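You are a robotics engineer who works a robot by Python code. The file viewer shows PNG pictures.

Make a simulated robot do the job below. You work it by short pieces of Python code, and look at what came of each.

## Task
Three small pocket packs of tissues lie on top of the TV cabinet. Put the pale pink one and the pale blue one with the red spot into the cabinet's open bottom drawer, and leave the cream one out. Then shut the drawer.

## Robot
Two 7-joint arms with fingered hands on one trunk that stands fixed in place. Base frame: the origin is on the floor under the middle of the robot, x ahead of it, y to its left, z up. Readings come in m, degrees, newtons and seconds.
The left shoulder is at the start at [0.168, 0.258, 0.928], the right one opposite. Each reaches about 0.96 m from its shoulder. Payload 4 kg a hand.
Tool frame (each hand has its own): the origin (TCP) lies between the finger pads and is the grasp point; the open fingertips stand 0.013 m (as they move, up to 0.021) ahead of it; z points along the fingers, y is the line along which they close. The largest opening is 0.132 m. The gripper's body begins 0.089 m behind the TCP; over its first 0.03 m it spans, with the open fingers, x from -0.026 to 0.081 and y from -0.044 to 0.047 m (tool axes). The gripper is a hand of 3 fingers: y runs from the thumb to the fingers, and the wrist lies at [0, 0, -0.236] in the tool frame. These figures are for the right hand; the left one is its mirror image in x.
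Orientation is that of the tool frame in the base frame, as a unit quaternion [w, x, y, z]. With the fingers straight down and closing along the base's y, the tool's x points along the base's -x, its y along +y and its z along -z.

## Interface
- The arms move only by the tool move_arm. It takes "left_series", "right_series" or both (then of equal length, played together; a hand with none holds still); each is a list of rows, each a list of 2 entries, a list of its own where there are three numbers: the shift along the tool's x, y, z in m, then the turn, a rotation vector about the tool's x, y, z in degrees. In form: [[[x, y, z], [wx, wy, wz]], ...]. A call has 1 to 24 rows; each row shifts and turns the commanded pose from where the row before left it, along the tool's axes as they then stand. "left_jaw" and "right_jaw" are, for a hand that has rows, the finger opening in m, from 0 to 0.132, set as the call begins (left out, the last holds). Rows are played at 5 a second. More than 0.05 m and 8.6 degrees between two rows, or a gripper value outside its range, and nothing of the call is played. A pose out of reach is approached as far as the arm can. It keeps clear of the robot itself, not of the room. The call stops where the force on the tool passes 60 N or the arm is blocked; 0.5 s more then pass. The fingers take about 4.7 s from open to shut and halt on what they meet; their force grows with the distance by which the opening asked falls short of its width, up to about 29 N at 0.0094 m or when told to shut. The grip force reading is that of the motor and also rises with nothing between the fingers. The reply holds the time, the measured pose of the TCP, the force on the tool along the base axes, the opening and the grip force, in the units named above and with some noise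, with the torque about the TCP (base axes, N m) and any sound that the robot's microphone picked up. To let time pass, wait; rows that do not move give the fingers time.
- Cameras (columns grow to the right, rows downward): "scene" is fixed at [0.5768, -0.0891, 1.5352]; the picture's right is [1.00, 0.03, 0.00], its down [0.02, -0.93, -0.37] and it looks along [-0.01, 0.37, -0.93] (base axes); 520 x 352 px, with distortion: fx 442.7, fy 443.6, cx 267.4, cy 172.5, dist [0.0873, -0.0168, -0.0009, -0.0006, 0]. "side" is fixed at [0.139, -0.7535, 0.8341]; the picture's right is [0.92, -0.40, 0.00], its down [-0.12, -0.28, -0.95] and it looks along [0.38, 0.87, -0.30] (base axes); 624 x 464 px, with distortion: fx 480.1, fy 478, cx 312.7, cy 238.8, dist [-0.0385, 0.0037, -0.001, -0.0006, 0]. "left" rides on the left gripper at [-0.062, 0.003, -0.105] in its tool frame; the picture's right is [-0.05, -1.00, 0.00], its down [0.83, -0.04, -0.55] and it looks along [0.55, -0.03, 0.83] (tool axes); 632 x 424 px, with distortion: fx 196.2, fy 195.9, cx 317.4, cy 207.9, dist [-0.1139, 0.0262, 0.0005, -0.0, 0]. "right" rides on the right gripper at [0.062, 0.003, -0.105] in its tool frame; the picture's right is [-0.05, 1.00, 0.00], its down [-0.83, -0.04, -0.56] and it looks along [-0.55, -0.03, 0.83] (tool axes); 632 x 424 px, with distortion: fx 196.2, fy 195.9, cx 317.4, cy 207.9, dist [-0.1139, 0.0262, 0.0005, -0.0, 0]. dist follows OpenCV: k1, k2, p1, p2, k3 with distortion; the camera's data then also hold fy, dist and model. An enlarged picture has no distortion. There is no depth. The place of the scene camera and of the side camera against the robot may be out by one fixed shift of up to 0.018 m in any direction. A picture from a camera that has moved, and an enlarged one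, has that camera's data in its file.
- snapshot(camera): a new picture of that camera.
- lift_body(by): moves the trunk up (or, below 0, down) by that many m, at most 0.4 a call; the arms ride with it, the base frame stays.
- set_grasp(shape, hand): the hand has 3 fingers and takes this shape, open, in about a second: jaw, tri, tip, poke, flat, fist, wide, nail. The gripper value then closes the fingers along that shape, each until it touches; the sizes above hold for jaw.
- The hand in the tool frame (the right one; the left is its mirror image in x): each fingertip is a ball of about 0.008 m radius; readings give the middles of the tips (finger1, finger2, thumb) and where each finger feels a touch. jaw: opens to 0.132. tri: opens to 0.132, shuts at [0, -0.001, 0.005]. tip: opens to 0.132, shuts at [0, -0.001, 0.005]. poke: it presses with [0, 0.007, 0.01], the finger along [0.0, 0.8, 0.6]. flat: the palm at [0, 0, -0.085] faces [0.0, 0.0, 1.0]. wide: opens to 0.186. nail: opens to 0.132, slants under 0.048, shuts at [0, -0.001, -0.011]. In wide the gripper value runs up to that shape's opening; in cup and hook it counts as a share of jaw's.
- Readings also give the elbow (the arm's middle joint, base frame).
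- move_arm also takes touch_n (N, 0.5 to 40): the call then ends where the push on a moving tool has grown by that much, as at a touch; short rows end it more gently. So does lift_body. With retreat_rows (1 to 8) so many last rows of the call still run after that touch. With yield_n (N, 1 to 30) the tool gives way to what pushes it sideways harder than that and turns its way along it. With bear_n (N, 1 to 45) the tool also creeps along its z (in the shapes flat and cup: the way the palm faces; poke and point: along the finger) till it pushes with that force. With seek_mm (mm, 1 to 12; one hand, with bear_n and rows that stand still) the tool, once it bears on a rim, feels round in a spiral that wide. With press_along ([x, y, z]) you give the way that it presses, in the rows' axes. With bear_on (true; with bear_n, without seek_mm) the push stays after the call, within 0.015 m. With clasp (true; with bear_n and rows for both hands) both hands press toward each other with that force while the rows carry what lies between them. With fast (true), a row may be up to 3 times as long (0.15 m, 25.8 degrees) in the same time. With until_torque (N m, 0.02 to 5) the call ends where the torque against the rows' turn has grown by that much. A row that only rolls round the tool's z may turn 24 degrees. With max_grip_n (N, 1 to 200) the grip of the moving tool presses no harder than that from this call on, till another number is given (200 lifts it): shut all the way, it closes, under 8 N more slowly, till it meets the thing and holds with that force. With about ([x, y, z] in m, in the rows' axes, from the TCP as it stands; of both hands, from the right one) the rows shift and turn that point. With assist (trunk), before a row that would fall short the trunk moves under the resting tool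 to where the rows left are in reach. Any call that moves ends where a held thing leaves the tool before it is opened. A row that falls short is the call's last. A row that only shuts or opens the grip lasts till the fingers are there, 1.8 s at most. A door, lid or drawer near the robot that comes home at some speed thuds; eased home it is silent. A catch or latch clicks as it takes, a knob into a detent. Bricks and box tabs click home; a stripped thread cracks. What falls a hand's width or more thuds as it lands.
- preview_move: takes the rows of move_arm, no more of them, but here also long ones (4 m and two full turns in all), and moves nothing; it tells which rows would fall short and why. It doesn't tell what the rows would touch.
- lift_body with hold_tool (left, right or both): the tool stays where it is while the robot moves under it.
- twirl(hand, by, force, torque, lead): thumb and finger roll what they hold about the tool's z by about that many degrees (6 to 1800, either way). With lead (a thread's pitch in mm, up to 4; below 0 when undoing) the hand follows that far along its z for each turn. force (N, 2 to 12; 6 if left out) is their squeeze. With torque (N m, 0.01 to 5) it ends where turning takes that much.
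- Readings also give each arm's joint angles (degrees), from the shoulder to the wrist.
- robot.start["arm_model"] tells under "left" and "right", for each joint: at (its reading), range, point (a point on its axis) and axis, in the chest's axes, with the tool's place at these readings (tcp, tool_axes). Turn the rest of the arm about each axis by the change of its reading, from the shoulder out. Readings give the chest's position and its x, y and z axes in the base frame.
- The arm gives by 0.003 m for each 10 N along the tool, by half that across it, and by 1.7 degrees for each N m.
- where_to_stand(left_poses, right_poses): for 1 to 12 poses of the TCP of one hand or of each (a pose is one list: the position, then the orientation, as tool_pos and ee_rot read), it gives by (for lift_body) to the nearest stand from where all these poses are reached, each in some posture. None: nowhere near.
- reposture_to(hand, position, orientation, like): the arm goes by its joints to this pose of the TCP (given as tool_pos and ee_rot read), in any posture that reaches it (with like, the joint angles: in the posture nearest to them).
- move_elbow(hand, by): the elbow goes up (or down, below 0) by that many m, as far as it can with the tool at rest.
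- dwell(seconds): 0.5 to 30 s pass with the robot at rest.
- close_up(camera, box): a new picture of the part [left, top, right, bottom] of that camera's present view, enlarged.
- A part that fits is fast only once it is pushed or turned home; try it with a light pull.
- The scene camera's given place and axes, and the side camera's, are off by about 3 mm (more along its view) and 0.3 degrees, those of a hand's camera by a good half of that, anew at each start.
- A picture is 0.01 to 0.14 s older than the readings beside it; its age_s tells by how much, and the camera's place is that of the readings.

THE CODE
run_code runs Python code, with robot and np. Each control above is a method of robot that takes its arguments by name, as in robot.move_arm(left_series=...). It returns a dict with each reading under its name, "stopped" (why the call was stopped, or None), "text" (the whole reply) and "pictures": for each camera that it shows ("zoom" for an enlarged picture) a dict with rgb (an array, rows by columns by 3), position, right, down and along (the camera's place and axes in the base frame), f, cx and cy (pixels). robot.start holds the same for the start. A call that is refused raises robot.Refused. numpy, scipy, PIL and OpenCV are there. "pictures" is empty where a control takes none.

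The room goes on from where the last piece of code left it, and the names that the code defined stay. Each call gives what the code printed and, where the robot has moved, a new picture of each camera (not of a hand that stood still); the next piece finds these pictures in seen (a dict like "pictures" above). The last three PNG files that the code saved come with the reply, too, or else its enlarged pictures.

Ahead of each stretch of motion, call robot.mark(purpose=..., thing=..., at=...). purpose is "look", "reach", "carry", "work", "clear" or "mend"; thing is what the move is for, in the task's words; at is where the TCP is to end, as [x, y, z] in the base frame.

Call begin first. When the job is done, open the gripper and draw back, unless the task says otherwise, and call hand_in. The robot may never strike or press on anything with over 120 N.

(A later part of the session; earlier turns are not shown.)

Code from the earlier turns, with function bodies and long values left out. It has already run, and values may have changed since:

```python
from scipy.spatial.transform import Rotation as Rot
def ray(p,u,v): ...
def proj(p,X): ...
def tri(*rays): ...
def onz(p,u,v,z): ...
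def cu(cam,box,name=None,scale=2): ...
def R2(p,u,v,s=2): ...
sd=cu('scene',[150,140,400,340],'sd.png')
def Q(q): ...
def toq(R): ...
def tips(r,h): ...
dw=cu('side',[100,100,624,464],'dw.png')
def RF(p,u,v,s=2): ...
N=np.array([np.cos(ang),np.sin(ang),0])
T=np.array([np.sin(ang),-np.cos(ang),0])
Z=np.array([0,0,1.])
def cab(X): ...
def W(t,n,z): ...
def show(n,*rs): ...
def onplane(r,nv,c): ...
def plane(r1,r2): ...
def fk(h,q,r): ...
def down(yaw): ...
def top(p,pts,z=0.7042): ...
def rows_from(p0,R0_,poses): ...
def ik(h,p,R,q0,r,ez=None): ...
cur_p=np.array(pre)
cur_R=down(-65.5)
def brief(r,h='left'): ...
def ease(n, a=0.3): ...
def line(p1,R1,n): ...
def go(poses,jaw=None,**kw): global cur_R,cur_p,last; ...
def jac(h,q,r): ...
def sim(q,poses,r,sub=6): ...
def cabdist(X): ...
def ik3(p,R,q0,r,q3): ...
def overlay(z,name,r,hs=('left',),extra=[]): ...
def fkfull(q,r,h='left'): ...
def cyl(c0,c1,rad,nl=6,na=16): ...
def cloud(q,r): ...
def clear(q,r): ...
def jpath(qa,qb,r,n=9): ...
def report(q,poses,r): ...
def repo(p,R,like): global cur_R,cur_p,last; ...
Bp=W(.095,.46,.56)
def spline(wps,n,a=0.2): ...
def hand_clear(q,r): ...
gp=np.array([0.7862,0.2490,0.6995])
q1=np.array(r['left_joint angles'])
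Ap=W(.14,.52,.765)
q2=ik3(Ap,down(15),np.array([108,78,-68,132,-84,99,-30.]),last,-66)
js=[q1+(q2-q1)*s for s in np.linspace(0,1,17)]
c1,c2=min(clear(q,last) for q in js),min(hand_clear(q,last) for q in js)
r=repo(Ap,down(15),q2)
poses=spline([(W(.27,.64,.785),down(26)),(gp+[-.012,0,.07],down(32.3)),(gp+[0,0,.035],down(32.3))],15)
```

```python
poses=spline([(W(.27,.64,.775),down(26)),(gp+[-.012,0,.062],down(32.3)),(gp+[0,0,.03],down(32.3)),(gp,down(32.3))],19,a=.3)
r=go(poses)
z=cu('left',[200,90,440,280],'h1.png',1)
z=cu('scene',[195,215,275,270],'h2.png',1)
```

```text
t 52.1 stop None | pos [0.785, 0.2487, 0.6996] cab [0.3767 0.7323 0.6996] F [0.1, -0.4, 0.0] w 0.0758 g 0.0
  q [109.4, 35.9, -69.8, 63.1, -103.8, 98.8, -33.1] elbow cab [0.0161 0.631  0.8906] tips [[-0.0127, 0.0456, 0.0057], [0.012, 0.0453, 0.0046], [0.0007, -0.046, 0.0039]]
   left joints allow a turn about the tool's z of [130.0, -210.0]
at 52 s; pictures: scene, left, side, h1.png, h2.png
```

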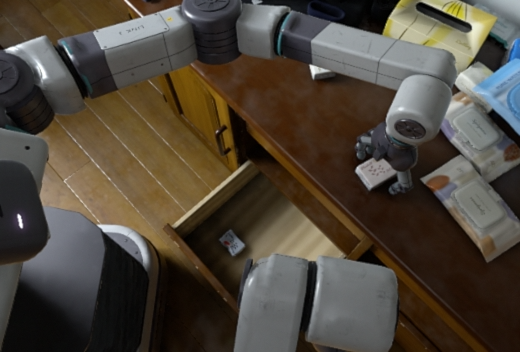

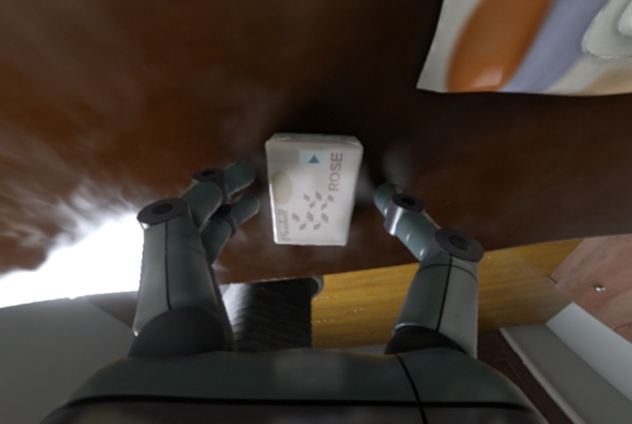

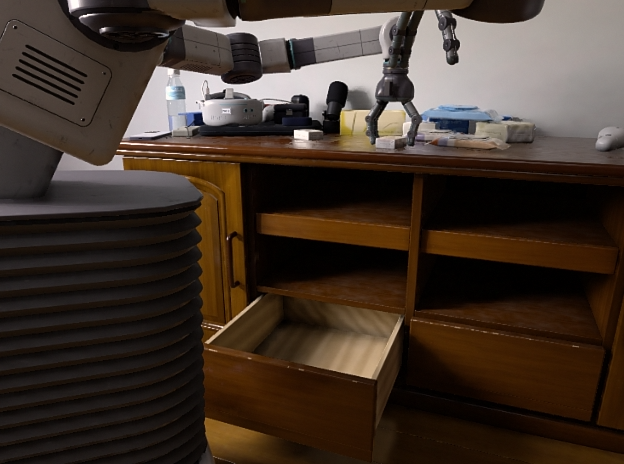

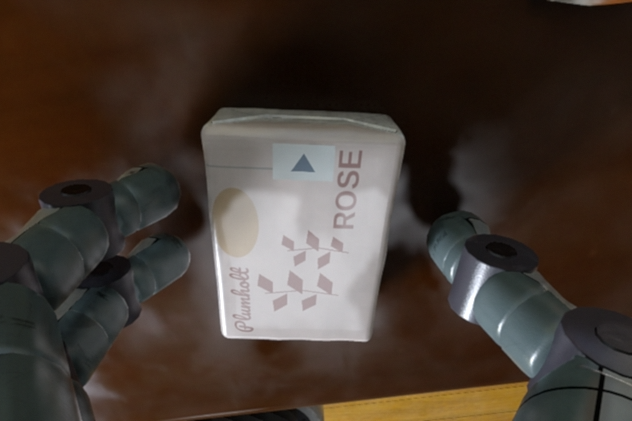

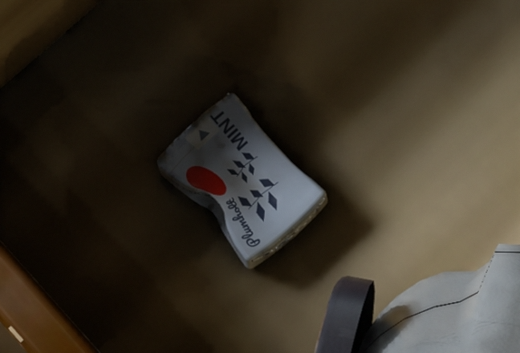

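```python
r=go([(cur_p,cur_R)]*3,jaw=0.040,max_grip_n=3)
z=cu('left',[200,90,440,280],'h1.png',1)
```

```text
t 53.8 stop None | pos [0.785, 0.2487, 0.6998] cab [0.3767 0.7323 0.6998] F [-0.4, -0.1, -0.8] w 0.0413 g 2.7
  q [109.5, 35.9, -69.8, 63.1, -103.7, 98.8, -33.1] elbow cab [0.0161 0.631  0.8906] tips [[-0.0117, 0.0293, 0.0038], [0.012, 0.0279, 0.0046], [-0.0006, -0.0285, 0.0045]]
   left_mean force [0.12, 0.2, -0.13]
   right_mean force [-0.15, -0.11, 0.21]
   left joints allow a turn about the tool's z of [130.0, -210.0]
at 55 s; pictures: scene, left, side, h1.png
```

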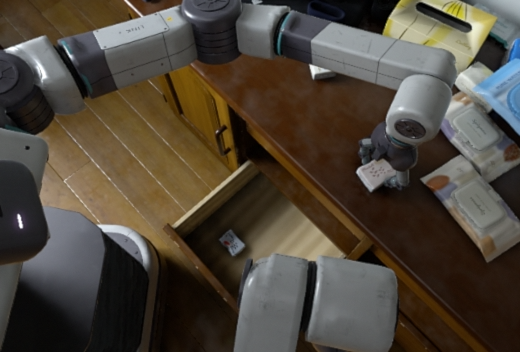

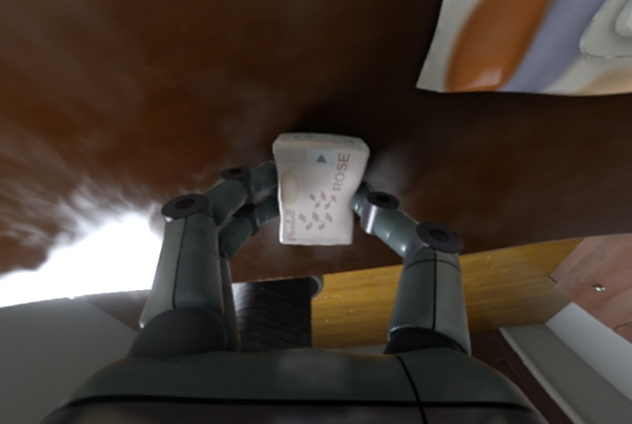

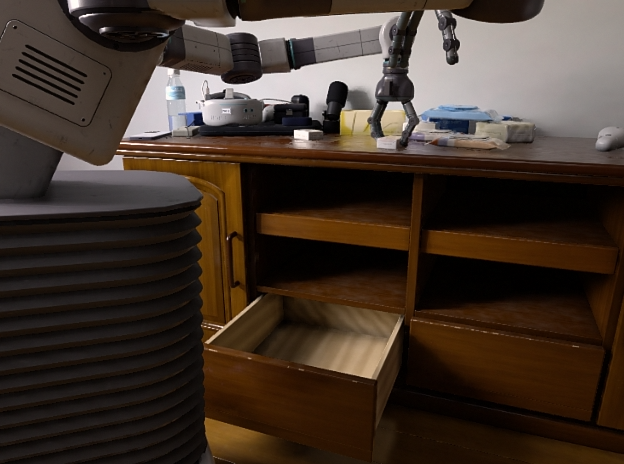

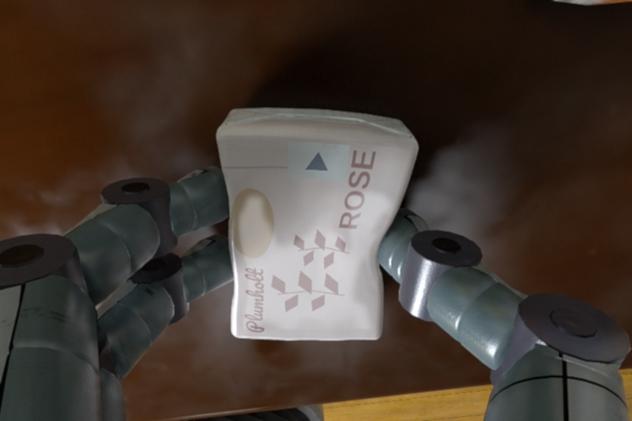

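```python
DP=W(.295,.475,.135)
robot.mark(purpose='carry',thing='pale pink tissue pack',at=[float(x) for x in DP])
poses=spline([(gp+[0,0,.025],down(32.3)),(gp+[-.025,0,.048],down(32.3)),(W(.26,.63,.752),down(34)),(W(.13,.515,.745),down(36))],20,a=.3)
r=go(poses,jaw=0.037,max_grip_n=3)
qa=np.array(r['left_joint angles'])
qb=ik3(Bp,down(44.8),np.array([20,60,-20,135,-120,100,0.]),last,-14);print(qb)
qs=[qa+(qb-qa)*s for s in np.linspace(0,1,13)];print(min(clear(q,last) for q in qs),min(hand_clear(q,last) for q in qs))
report(qb,[(W(t,n,z),down(44.8)) for t,n,z in ((.11,.448,.5),(.13,.442,.45),(.17,.445,.38),(.23,.46,.3),(.28,.47,.22),(.295,.475,.135))],last)
```

```text
t 60.0 stop None | pos [0.4568, 0.2708, 0.7438] cab [0.1297 0.5149 0.7438] F [-0.3, 0.5, 0.3] w 0.0366 g 0.4
  q [100.5, 78.3, -60.5, 132.7, -85.0, 100.6, -0.4] elbow cab [-0.2322  0.5994  0.9112] tips [[-0.0119, 0.0261, 0.0053], [0.0115, 0.0268, 0.0048], [-0.0003, -0.0285, 0.0034]]
   left joints allow a turn about the tool's z of [170.0, -170.0]
[  22.0185   65.9543  -14.      139.4859 -121.411    95.0521    4.3791]
0.05804969723042178 0.056773826049980165
[0.11  0.448 0.5  ] [  23.   59.  -23.  134. -132.   93.    3.] el [0.1765 0.5425 0.74  ] clear 0.051
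[0.13  0.442 0.45 ] [  24.   52.  -29.  128. -139.   91.    1.] el [0.1776 0.5176 0.7069] clear 0.056
[0.17  0.445 0.38 ] [  28.   43.  -35.  114. -147.   86.   -3.] el [0.1913 0.475  0.6658] clear 0.065
[0.23 0.46 0.3 ] [  35.   31.  -39.   94. -152.   80.   -9.] el [0.2257 0.4142 0.6302] clear 0.048
[0.28 0.47 0.22] [  42.   19.  -41.   70. -156.   70.  -15.] el [0.2649 0.3489 0.6137] clear 0.037
[0.295 0.475 0.135] [  49.    8.  -40.   40. -157.   53.  -23.] el [0.3051 0.2828 0.6165] clear 0.034
at 60 s; pictures: scene, left, side
```

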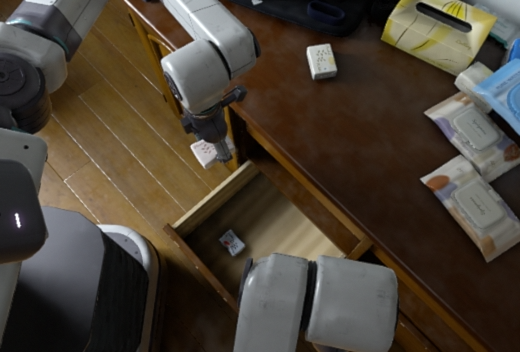

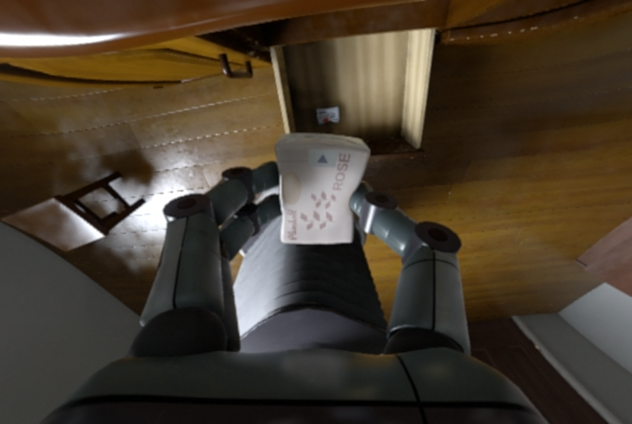

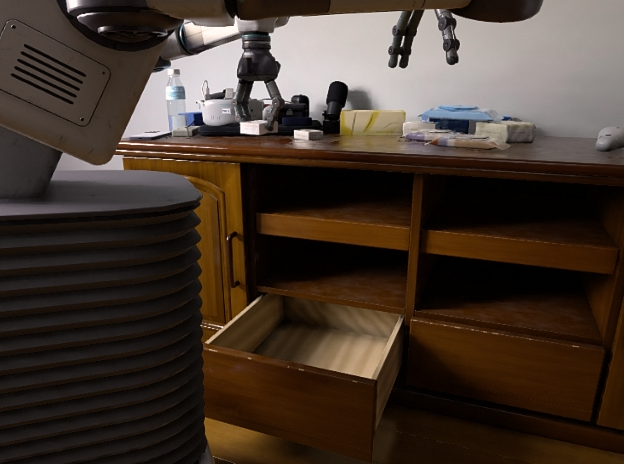

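```python
r=go([(cur_p,cur_R)],jaw=0.032,max_grip_n=3)
print(r['left_grasp_force'])
if r['left_grasp_force']>1.2:
    r=repo(Bp,down(44.8),qb)
```

```text
t 64.4 stop None | pos [0.4572, 0.271, 0.7438] cab [0.1299 0.5154 0.7438] F [-0.3, 0.8, 0.7] w 0.0369 g 3.2
  q [100.5, 78.3, -60.5, 132.6, -85.0, 100.7, -0.4] elbow cab [-0.2312  0.5995  0.9114] tips [[-0.0117, 0.0266, 0.005], [0.0116, 0.0256, 0.0045], [0.0002, -0.0268, 0.0045]]
   left_mean force [0.01, 0.12, -0.01]
   right_mean force [0.4, -0.05, -0.15]
   left joints allow a turn about the tool's z of [170.0, -170.0]
3.2
t 68.0 stop None | pos [0.3936, 0.2561, 0.5606] cab [0.0956 0.4597 0.5606] F [-0.4, 0.2, -0.1] w 0.0362 g 3.3
  q [22.8, 67.2, -14.7, 140.4, -120.7, 94.4, 5.7] elbow cab [-0.2736  0.5287  0.7859] tips [[-0.0117, 0.0266, 0.005], [0.0116, 0.0256, 0.0045], [-0.0005, -0.026, 0.0045]]
at 68 s; pictures: scene, left, side
```

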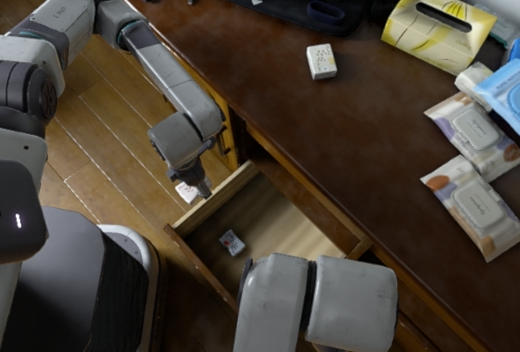

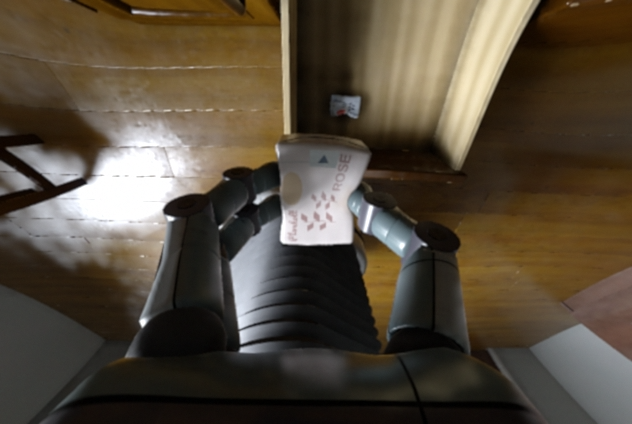

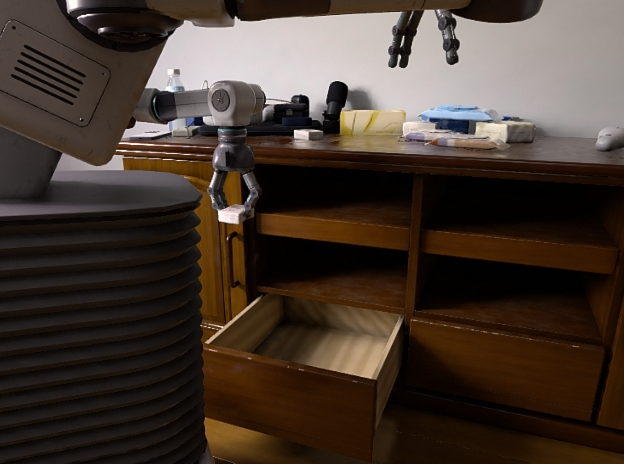

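```python
poses=spline([(W(.13,.443,.45),down(44.8)),(W(.22,.458,.32),down(44.8)),(W(.28,.472,.21),down(44.8)),(W(.29,.475,.148),down(44.8))],18)
pv=robot.preview_move(left_series=rows_from(cur_p,cur_R,poses))['text'];print(pv)
assert 'every row' in pv
r=go(poses)
assert not r['stopped']
r=go([(cur_p-Z*0.004*(i+1),cur_R) for i in range(5)],touch_n=1.5)
```

```text
every row is in reach
left fingertips at the last pose, as now bent (base frame): [[0.532, 0.156, 0.143], [0.515, 0.139, 0.143], [0.56, 0.111, 0.144]]
t 73.2 stop None | pos [0.5412, 0.1294, 0.1485] cab [0.2895 0.4752 0.1485] F [-0.4, 0.5, -0.1] w 0.0362 g 3.2
  q [52.4, 14.7, -56.1, 47.4, -145.9, 54.3, -14.1] elbow cab [-0.0032  0.4487  0.625 ] tips [[-0.0117, 0.0266, 0.005], [0.0116, 0.0256, 0.0045], [-0.0005, -0.026, 0.0045]]
   left joints allow a turn about the tool's z of [160.0, -190.0]
t 75.3 stop stopped in row 5 (left hand): the force on the tool changed by as much as was asked; the commanded pose now lies on the row's line, as far along as the tool got | pos [0.5423, 0.1294, 0.1332] cab [0.2903 0.476  0.1332] F [1.2, 0.4, 0.5] w 0.0364 g 3.4
  q [53.1, 11.9, -55.8, 41.2, -145.6, 51.2, -16.3] elbow cab [0.0103 0.442  0.6279] tips [[-0.0117, 0.0266, 0.005], [0.0116, 0.0256, 0.0045], [-0.0005, -0.026, 0.0045]]
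   left joints allow a turn about the tool's z of [160.0, -200.0]
   stopped in row 5 (left hand) the force on the tool changed by as much as was asked; the commanded pose now lies on the row's line, as far along as the tool got
at 76 s; pictures: scene, left, side
```

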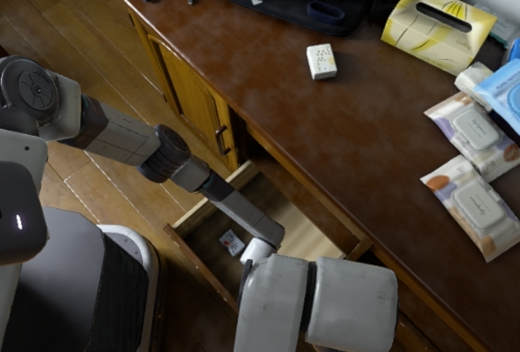

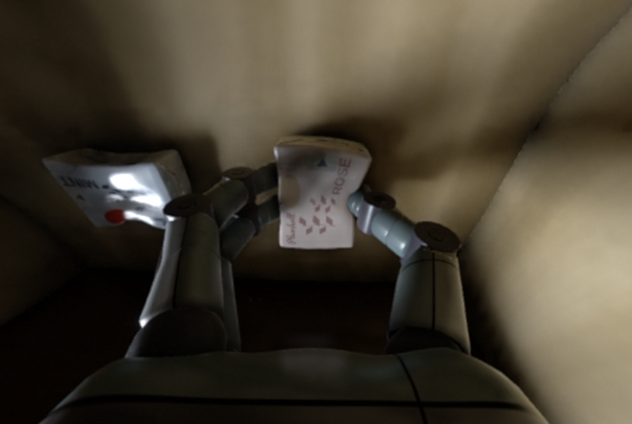

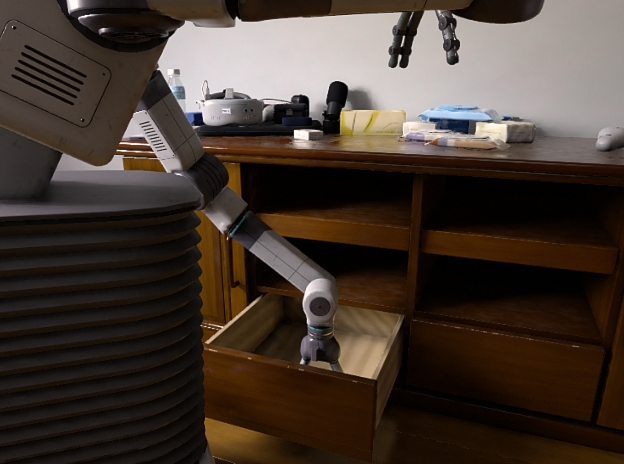

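```python
robot.mark(purpose='clear',thing='pale pink tissue pack',at=[float(x) for x in W(.285,.465,.25)])
r=go([(cur_p,cur_R)],jaw=0.07)
def tilt(deg,yaw=44.8): return Rot.from_rotvec(T*np.radians(deg))*down(yaw)
print(cab(tilt(30).apply([0,0,1])))
for tt in (.24,.28):
  for tl_ in (20,30,40):
    poses=[(W(.285,.465,.25),tilt(0)),(W(.28,.42,.32),tilt(tl_*.5)),(W(tt,.33,.315),tilt(tl_)),(W(tt,.305,.24),tilt(tl_)),(W(tt,.47,.24),tilt(tl_/2+20)),(W(tt,.635,.24),tilt(40))]
    print(tt,tl_,robot.preview_move(left_series=rows_from(cur_p,cur_R,poses))['text'][:230])
    if tl_==30: report(last['left_joint angles'],poses,last)
```

```text
t 77.8 stop None | pos [0.5422, 0.1297, 0.1331] cab [0.29   0.4761 0.1331] F [0.2, -0.8, 0.3] w 0.0694 g 0.2
  q [53.1, 11.9, -55.8, 41.2, -145.5, 51.1, -16.3] elbow cab [0.0103 0.442  0.6279] tips [[-0.0124, 0.0425, 0.0041], [0.0124, 0.0419, 0.0051], [0.0001, -0.0437, 0.0039]]
   left_mean force [0.08, -0.12, 0.19]
   right_mean force [-0.25, 0.05, 0.18]
   left joints allow a turn about the tool's z of [160.0, -200.0]
[-0.     0.5   -0.866]
0.24 20 every row is in reach
left fingertips at the last pose, as now bent (base frame): [[0.596, 0.316, 0.244], [0.584, 0.302, 0.228], [0.651, 0.248, 0.237]]
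0.24 30 every row is in reach
left fingertips at the last pose, as now bent (base frame): [[0.596, 0.316, 0.244], [0.584, 0.302, 0.228], [0.651, 0.248, 0.237]]
[0.285 0.465 0.25 ] [  51.   26.  -57.   75. -145.   69.   -4.] el [0.3052 0.3833 0.6418] clear 0.044
[0.28 0.42 0.32] [  51.   27.  -64.   96. -163.   86.   15.] el [0.3003 0.3875 0.6414] clear 0.056
[0.24  0.33  0.315] [  46.   20.  -77.  100. -185.   99.   29.] el [0.2708 0.3437 0.6143] clear 0.108
[0.24  0.305 0.24 ] [  43.   13.  -79.   84. -189.   90.   33.] el [0.2555 0.3046 0.6017] clear 0.147
[0.24 0.47 0.24] [  50.   24.  -74.   83. -185.   82.   26.] el [0.292  0.3695 0.6304] clear 0.074
[0.24  0.635 0.24 ] [  57.   29.  -70.   72. -182.   69.   19.] el [0.3238 0.3986 0.6588] clear 0.0
0.24 40 every row is in reach
left fingertips at the last pose, as now bent (base frame): [[0.596, 0.316, 0.244], [0.584, 0.302, 0.228], [0.651, 0.248, 0.237]]
0.28 20 every row is in reach
left fingertips at the last pose, as now bent (base frame): [[0.624, 0.288, 0.244], [0.612, 0.274, 0.229], [0.679, 0.219, 0.238]]
0.28 30 every row is in reach
left fingertips at the last pose, as now bent (base frame): [[0.624, 0.288, 0.244], [0.612, 0.274, 0.229], [0.679, 0.219, 0.237]]
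[0.285 0.465 0.25 ] [  51.   26.  -57.   75. -145.   69.   -4.] el [0.3052 0.3833 0.6418] clear 0.044
[0.28 0.42 0.32] [  51.   27.  -64.   96. -163.   86.   15.] el [0.3003 0.3875 0.6414] clear 0.056
[0.28  0.33  0.315] [  48.   15.  -76.   94. -184.   99.   27.] el [0.2871 0.3137 0.6132] clear 0.117
[0.28  0.305 0.24 ] [  45.    8.  -78.   78. -188.   89.   31.] el [0.2707 0.2735 0.6031] clear 0.158
[0.28 0.47 0.24] [  52.   19.  -73.   77. -184.   81.   24.] el [0.3081 0.3382 0.6274] clear 0.085
[0.28  0.635 0.24 ] [  59.   23.  -69.   65. -182.   68.   17.] el [0.3417 0.3658 0.6546] clear 0.0
0.28 40 every row is in reach
left fingertips at the last pose, as now bent (base frame): [[0.624, 0.288, 0.244], [0.612, 0.274, 0.228], [0.679, 0.219, 0.237]]
at 78 s; pictures: scene, left, side
```

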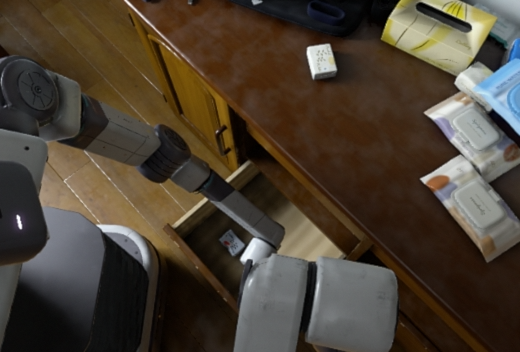

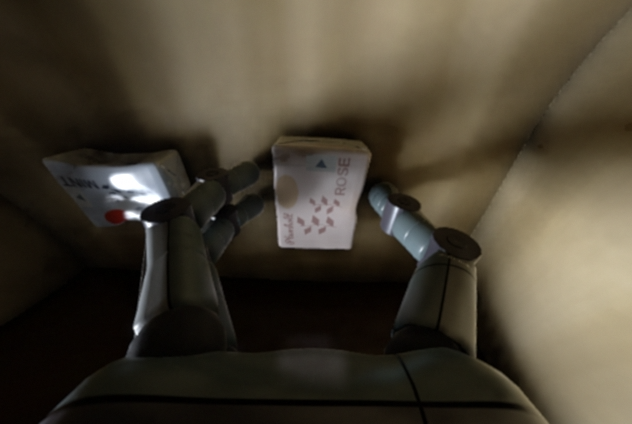

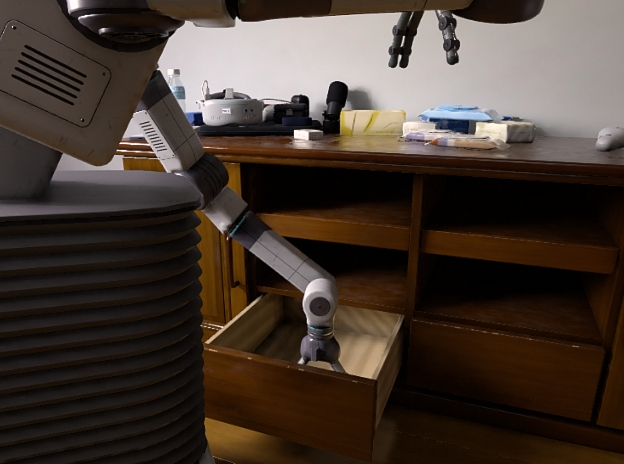

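```python
show('mid shelf front top right',RF(dw,729,323),RF(sd,843,339))
for uv in [(729,323),(727,378),(373,293),(373,339)]: print(cab(onplane(RF(dw,*uv),N,0.668)))
for uv in [(750,200),(750,184),(750,158)]: print(cab(onplane(RF(dw,*uv),N,0.635)))
def dist2(X):
    n=X@N;z=X[:,2];t=X@T
    d1=np.hypot(np.maximum(0,.618-n),np.maximum(0,np.maximum(z-.682,.615-z)))
    d2=np.hypot(np.maximum(0,.648-n),np.maximum(0,z-.682))
    d3=np.sqrt(np.maximum(0,.61-n)**2+np.maximum(0,np.abs(t+.02)-.012)**2+np.maximum(0,np.abs(z-.37)-.09)**2)
    return np.minimum(np.minimum(d1,d2),d3)
def cloud_arm(q,r):
    p,a=fkfull(q,r)
    return np.concatenate([cyl(p[2],p[2]-a[2]*0.22,0.055),cyl(p[3]-a[3]*.056,p[3]+a[3]*.056,0.052,4),
        cyl(p[4]+a[4]*.08,p[4]-a[4]*.02,0.048,4),cyl(p[4],p[4]-a[4]*.285,0.042,12),cyl(p[5]-a[5]*.04,p[5]+a[5]*.095,0.04,4)])
def clear2(q,r): return float(dist2(cloud_arm(q,r)).min())
qn=np.array(last['left_joint angles'])
for tt,zz,tl_ in [(.24,.24,40),(.28,.2,40),(.30,.19,40),(.30,.21,45),(.30,.21,50),(.33,.22,45),(.30,.20,35)]:
    print(tt,zz,tl_)
    for q3 in (-80,-100,-115,-130):
        q=ik3(W(tt,.628,zz),tilt(tl_),qn,last,q3);a,b,c=fk('left',q,last)
        print('   ',q.round(0),round(np.linalg.norm(a-W(tt,.628,zz)),4),cab(c[3]),round(clear2(q,last),3))
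```

```text
mid shelf front top right [0.7942 0.1638 0.5028] cab [0.4434 0.679  0.5028] [0.003 0.003]
[0.4422 0.668  0.5057]
[0.4437 0.668  0.4466]
[0.0337 0.668  0.4981]
[0.0315 0.668  0.4426]
[0.4602 0.635  0.6384]
[0.4592 0.635  0.6536]
[0.4576 0.635  0.678 ]
0.24 0.24 40
    [  77.   27. -103.   69. -164.   67.   37.] 0.0001 [0.0079 0.5533 0.7092] 0.0
    [  77.   27. -103.   69. -164.   67.   37.] 0.0 [0.0082 0.5534 0.7094] 0.0
    [  83.   24. -115.   68. -157.   65.   43.] 0.0 [0.0373 0.5591 0.7283] 0.0
    [  90.   17. -130.   66. -147.   61.   51.] 0.0 [0.0782 0.5568 0.7513] 0.0
0.28 0.2 40
    [  73.   15. -100.   49. -164.   60.   34.] 0.0001 [0.0551 0.5073 0.6832] 0.036
    [  73.   15. -101.   50. -164.   60.   34.] 0.0 [0.0552 0.5073 0.6833] 0.036
    [  79.   12. -115.   48. -154.   58.   40.] 0.0 [0.0817 0.5096 0.7   ] 0.032
    [  84.    7. -130.   46. -142.   54.   45.] 0.0 [0.1097 0.5043 0.7152] 0.038
0.3 0.19 40
    [  72.   10.  -99.   40. -164.   57.   31.] 0.0001 [0.0773 0.4836 0.6763] 0.057
    [  72.   10. -100.   40. -163.   57.   32.] 0.0 [0.0792 0.4839 0.6776] 0.056
    [  77.    7. -115.   38. -151.   54.   37.] 0.0 [0.1012 0.4835 0.6911] 0.056
    [  81.    3. -130.   36. -139.   51.   41.] 0.0 [0.122  0.4774 0.7021] 0.06
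0.3 0.21 45
    [  75.   10. -106.   45. -164.   63.   38.] 0.0001 [0.0835 0.491  0.6854] 0.052
    [  75.   10. -106.   45. -164.   63.   38.] 0.0 [0.0835 0.491  0.6855] 0.052
    [  78.    8. -115.   43. -157.   61.   41.] 0.0 [0.099  0.4905 0.6951] 0.051
    [  82.    3. -130.   41. -144.   58.   46.] 0.0 [0.1239 0.4839 0.7088] 0.058
0.3 0.21 50
    [  75.    5. -112.   40. -164.   65.   43.] 0.0001 [0.101  0.4715 0.6823] 0.071
    [  75.    5. -112.   40. -164.   65.   43.] 0.0001 [0.101  0.4715 0.6823] 0.071
    [  76.    5. -115.   39. -162.   64.   44.] 0.0 [0.1054 0.4708 0.6848] 0.071
    [  80.    0. -130.   37. -149.   61.   48.] 0.0 [0.1274 0.4634 0.6962] 0.078
0.33 0.22 45
    [  75.    7. -103.   40. -164.   62.   34.] 0.0001 [0.1003 0.4785 0.6867] 0.063
    [  75.    7. -103.   40. -164.   62.   34.] 0.0 [0.1003 0.4785 0.6868] 0.063
    [  79.    4. -115.   38. -154.   60.   38.] 0.0 [0.1183 0.4769 0.6987] 0.063
    [  83.   -0. -130.   36. -141.   57.   42.] 0.0 [0.1389 0.4696 0.7108] 0.07
0.3 0.2 35
    [  70.   16.  -89.   47. -164.   57.   23.] 0.0001 [0.0495 0.5022 0.6765] 0.039
    [  75.   14. -100.   46. -156.   56.   28.] 0.0 [0.0665 0.5079 0.6895] 0.033
    [  80.   11. -115.   44. -146.   53.   33.] 0.0 [0.0912 0.5096 0.7063] 0.03
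    [  85.    7. -130.   42. -134.   49.   38.] 0.0 [0.1161 0.5046 0.7208] 0.035
at 78 s; pictures: none, as the robot has not moved
```

```python
up=line(W(.292,.468,.235),tilt(0),6)
sv=(cur_p,cur_R);cur_p,cur_R=up[-1]
arc=spline([(W(.294,.44,.30),tilt(10)),(W(.297,.365,.328),tilt(24)),(W(.30,.305,.295),tilt(35)),(W(.30,.292,.245),tilt(42)),(W(.30,.305,.21),tilt(45))],16,a=.25)
cur_p,cur_R=sv
pv=robot.preview_move(left_series=rows_from(cur_p,cur_R,up+arc+[(W(.30,.635,.21),tilt(45))]))['text'];print(pv)
assert 'every row' in pv
r=go(up);assert not r['stopped']
robot.mark(purpose='reach',thing='front of the open bottom drawer',at=[float(x) for x in W(.30,.305,.21)])
r=go(arc,jaw=0.004)
print(clear2(np.array(r['left_joint angles']),r))
m1=cu('side',[190,260,430,464],'m1.png',1)
m2=cu('scene',[150,140,400,340],'m2.png')
```

```text
every row is in reach
left fingertips at the last pose, as now bent (base frame): [[0.638, 0.273, 0.215], [0.627, 0.261, 0.198], [0.693, 0.205, 0.207]]
t 79.6 stop None | pos [0.5352, 0.1222, 0.2353] cab [0.2904 0.4659 0.2353] F [-0.2, -0.3, 0.3] w 0.0695 g 0.1
  q [51.9, 24.8, -58.1, 72.2, -145.5, 67.5, -4.3] elbow cab [-0.0516  0.4833  0.6382] tips [[-0.0124, 0.0425, 0.0041], [0.0124, 0.0419, 0.0051], [0.0001, -0.0437, 0.0039]]
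   left joints allow a turn about the tool's z of [180.0, -190.0]
t 83.1 stop None | pos [0.4266, 0.0002, 0.2104] cab [0.3005 0.3028 0.2104] F [-0.6, 0.0, 0.7] w 0.0042 g 0.0
  q [63.3, -15.8, -119.8, 44.3, -160.2, 86.6, 56.5] elbow cab [0.1365 0.3377 0.6539] tips [[-0.0119, 0.01, 0.005], [0.0124, 0.0099, 0.0049], [-0.0005, -0.011, 0.0039]]
   left joints allow a turn about the tool's z of [130.0, -110.0]
0.20249505246783503
at 83 s; pictures: scene, left, side, m1.png, m2.png
```

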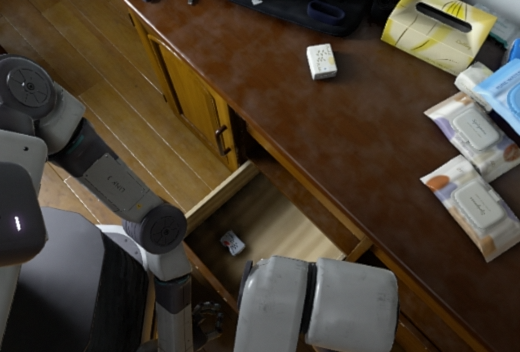

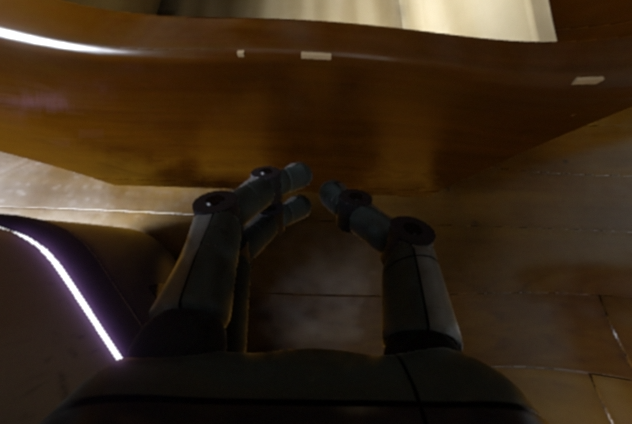

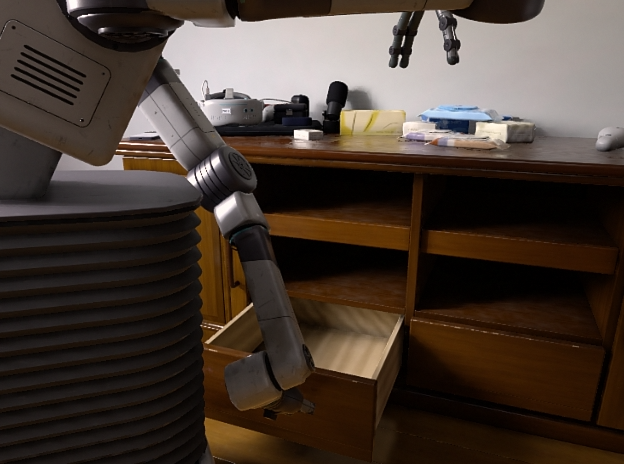

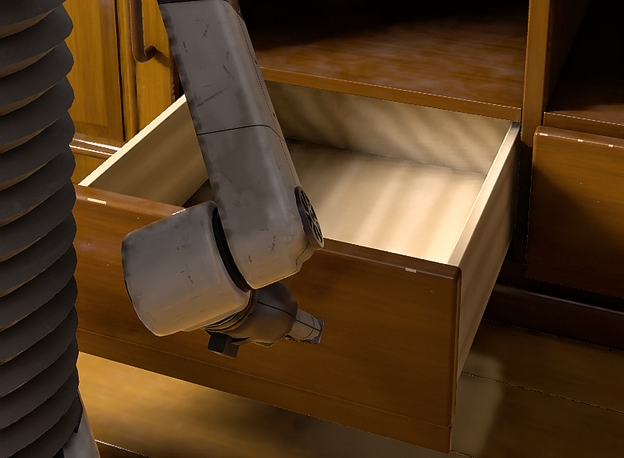

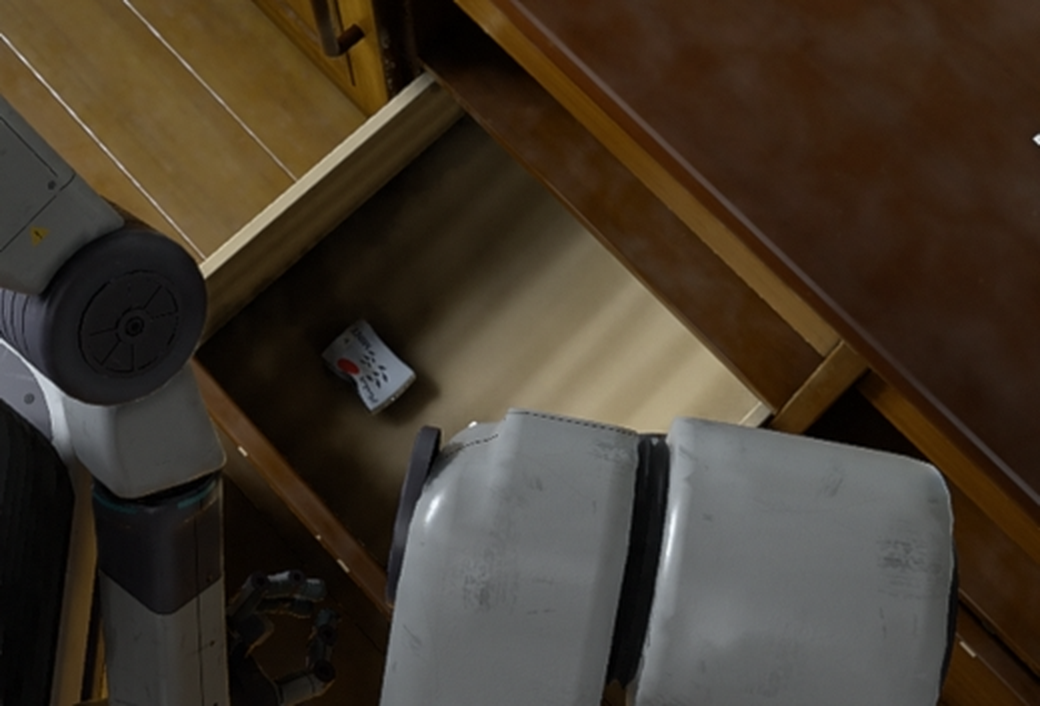

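```python
z=cu('right',[290,0,510,160],'rd2.png')
poses=[(W(.30,n,.21),tilt(45)) for n in np.linspace(.33,.63,7)]
for q in sim(last['left_joint angles'],poses,last): print(q.round(0),round(clear2(q,last),3))
```

```text
[  65.  -13. -120.   46. -159.   85.   56.] 0.184
[  69.   -8. -120.   50. -158.   83.   55.] 0.154
[  72.   -4. -119.   52. -158.   80.   53.] 0.131
[  75.    0. -119.   52. -157.   76.   51.] 0.112
[  77.    3. -119.   51. -157.   71.   49.] 0.087
[  78.    6. -118.   48. -156.   66.   46.] 0.067
[  79.    7. -117.   43. -155.   60.   42.] 0.053
at 83 s; pictures: rd2.png
```

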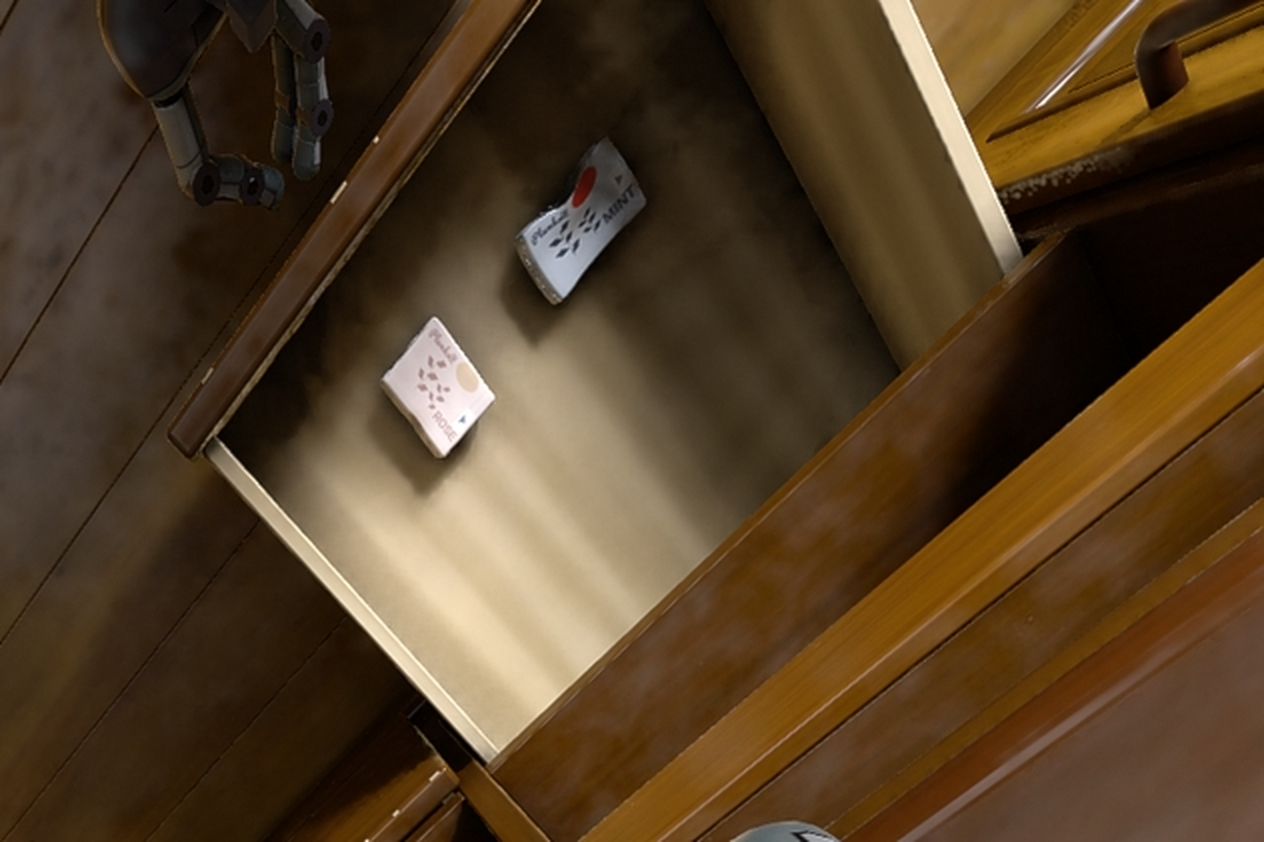

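```python
robot.mark(purpose='work',thing='bottom drawer',at=[float(x) for x in W(.30,.63,.21)])
steps=np.array([5,6,6,6,7,9,12,15,17,18,18,18,18,18,18,18,18,17,15,13,10,8,6,4])/1000.;print(steps.sum())
r=go([(W(.30,.305+s,.21),tilt(45)) for s in np.cumsum(steps)])
print(clear2(np.array(r['left_joint angles']),r))
m1=cu('side',[220,250,460,430],'m1.png')
```

```text
0.30000000000000004
t 88.3 stop None | pos [0.6365, 0.2108, 0.2095] cab [0.2989 0.6002 0.2095] F [-3.2, -3.7, -0.5] w 0.0034 g 0.1
  q [80.4, 6.0, -121.8, 47.6, -152.7, 64.6, 46.6] elbow cab [0.1097 0.4867 0.7034] tips [[-0.0119, 0.01, 0.005], [0.0124, 0.0099, 0.0049], [-0.0005, -0.011, 0.0039]]
   left_touch [[-0.0157, 0.0082, 0.0146], None, None]
   left joints allow a turn about the tool's z of [220.0, -130.0]
0.056912838993186776
at 88 s; pictures: scene, left, side, m1.png
```

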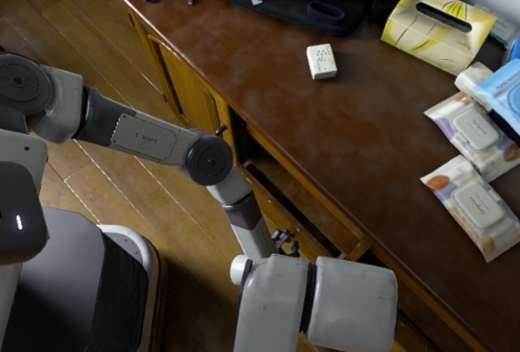

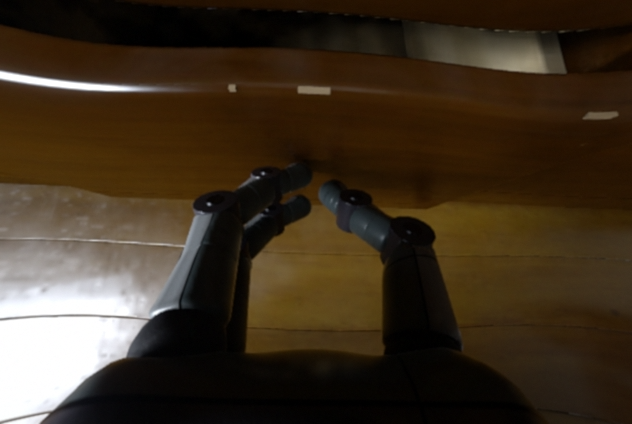

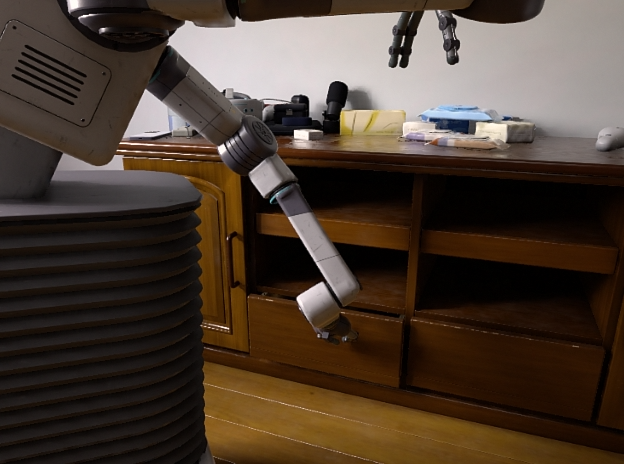

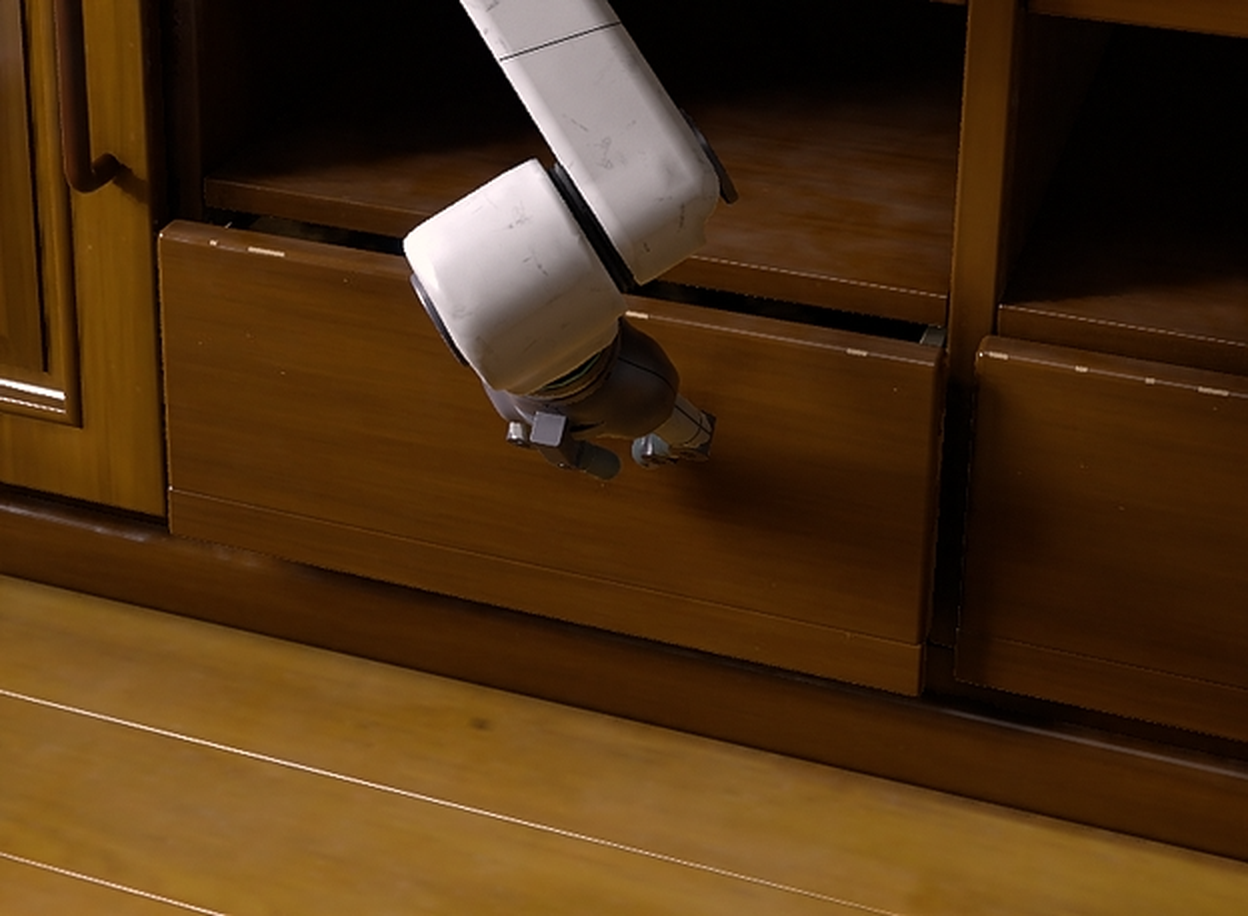

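```python
r=go([(W(.30,.605+.003*(i+1),.21),tilt(45)) for i in range(14)],touch_n=8)
m1=cu('side',[220,250,460,430],'m1.png')
```

```text
t 90.9 stop stopped in row 11 (left hand): the force on the tool changed by as much as was asked; the commanded pose now lies on the row's line, as far along as the tool got | pos [0.6508, 0.2242, 0.2106] cab [0.2995 0.6198 0.2106] F [-2.8, -1.6, 1.0] w 0.0034 g 0.0
  q [80.5, 6.6, -121.3, 45.6, -152.6, 62.6, 45.1] elbow cab [0.1055 0.4927 0.7065] tips [[-0.0122, 0.0104, 0.0059], [0.0124, 0.0099, 0.0049], [-0.0005, -0.011, 0.0039]]
   left_touch [[-0.016, 0.0093, 0.0154], None, None]
   left joints allow a turn about the tool's z of [220.0, -130.0]
   heard thud
   stopped in row 11 (left hand) the force on the tool changed by as much as was asked; the commanded pose now lies on the row's line, as far along as the tool got
at 91 s; pictures: scene, left, side, m1.png
```

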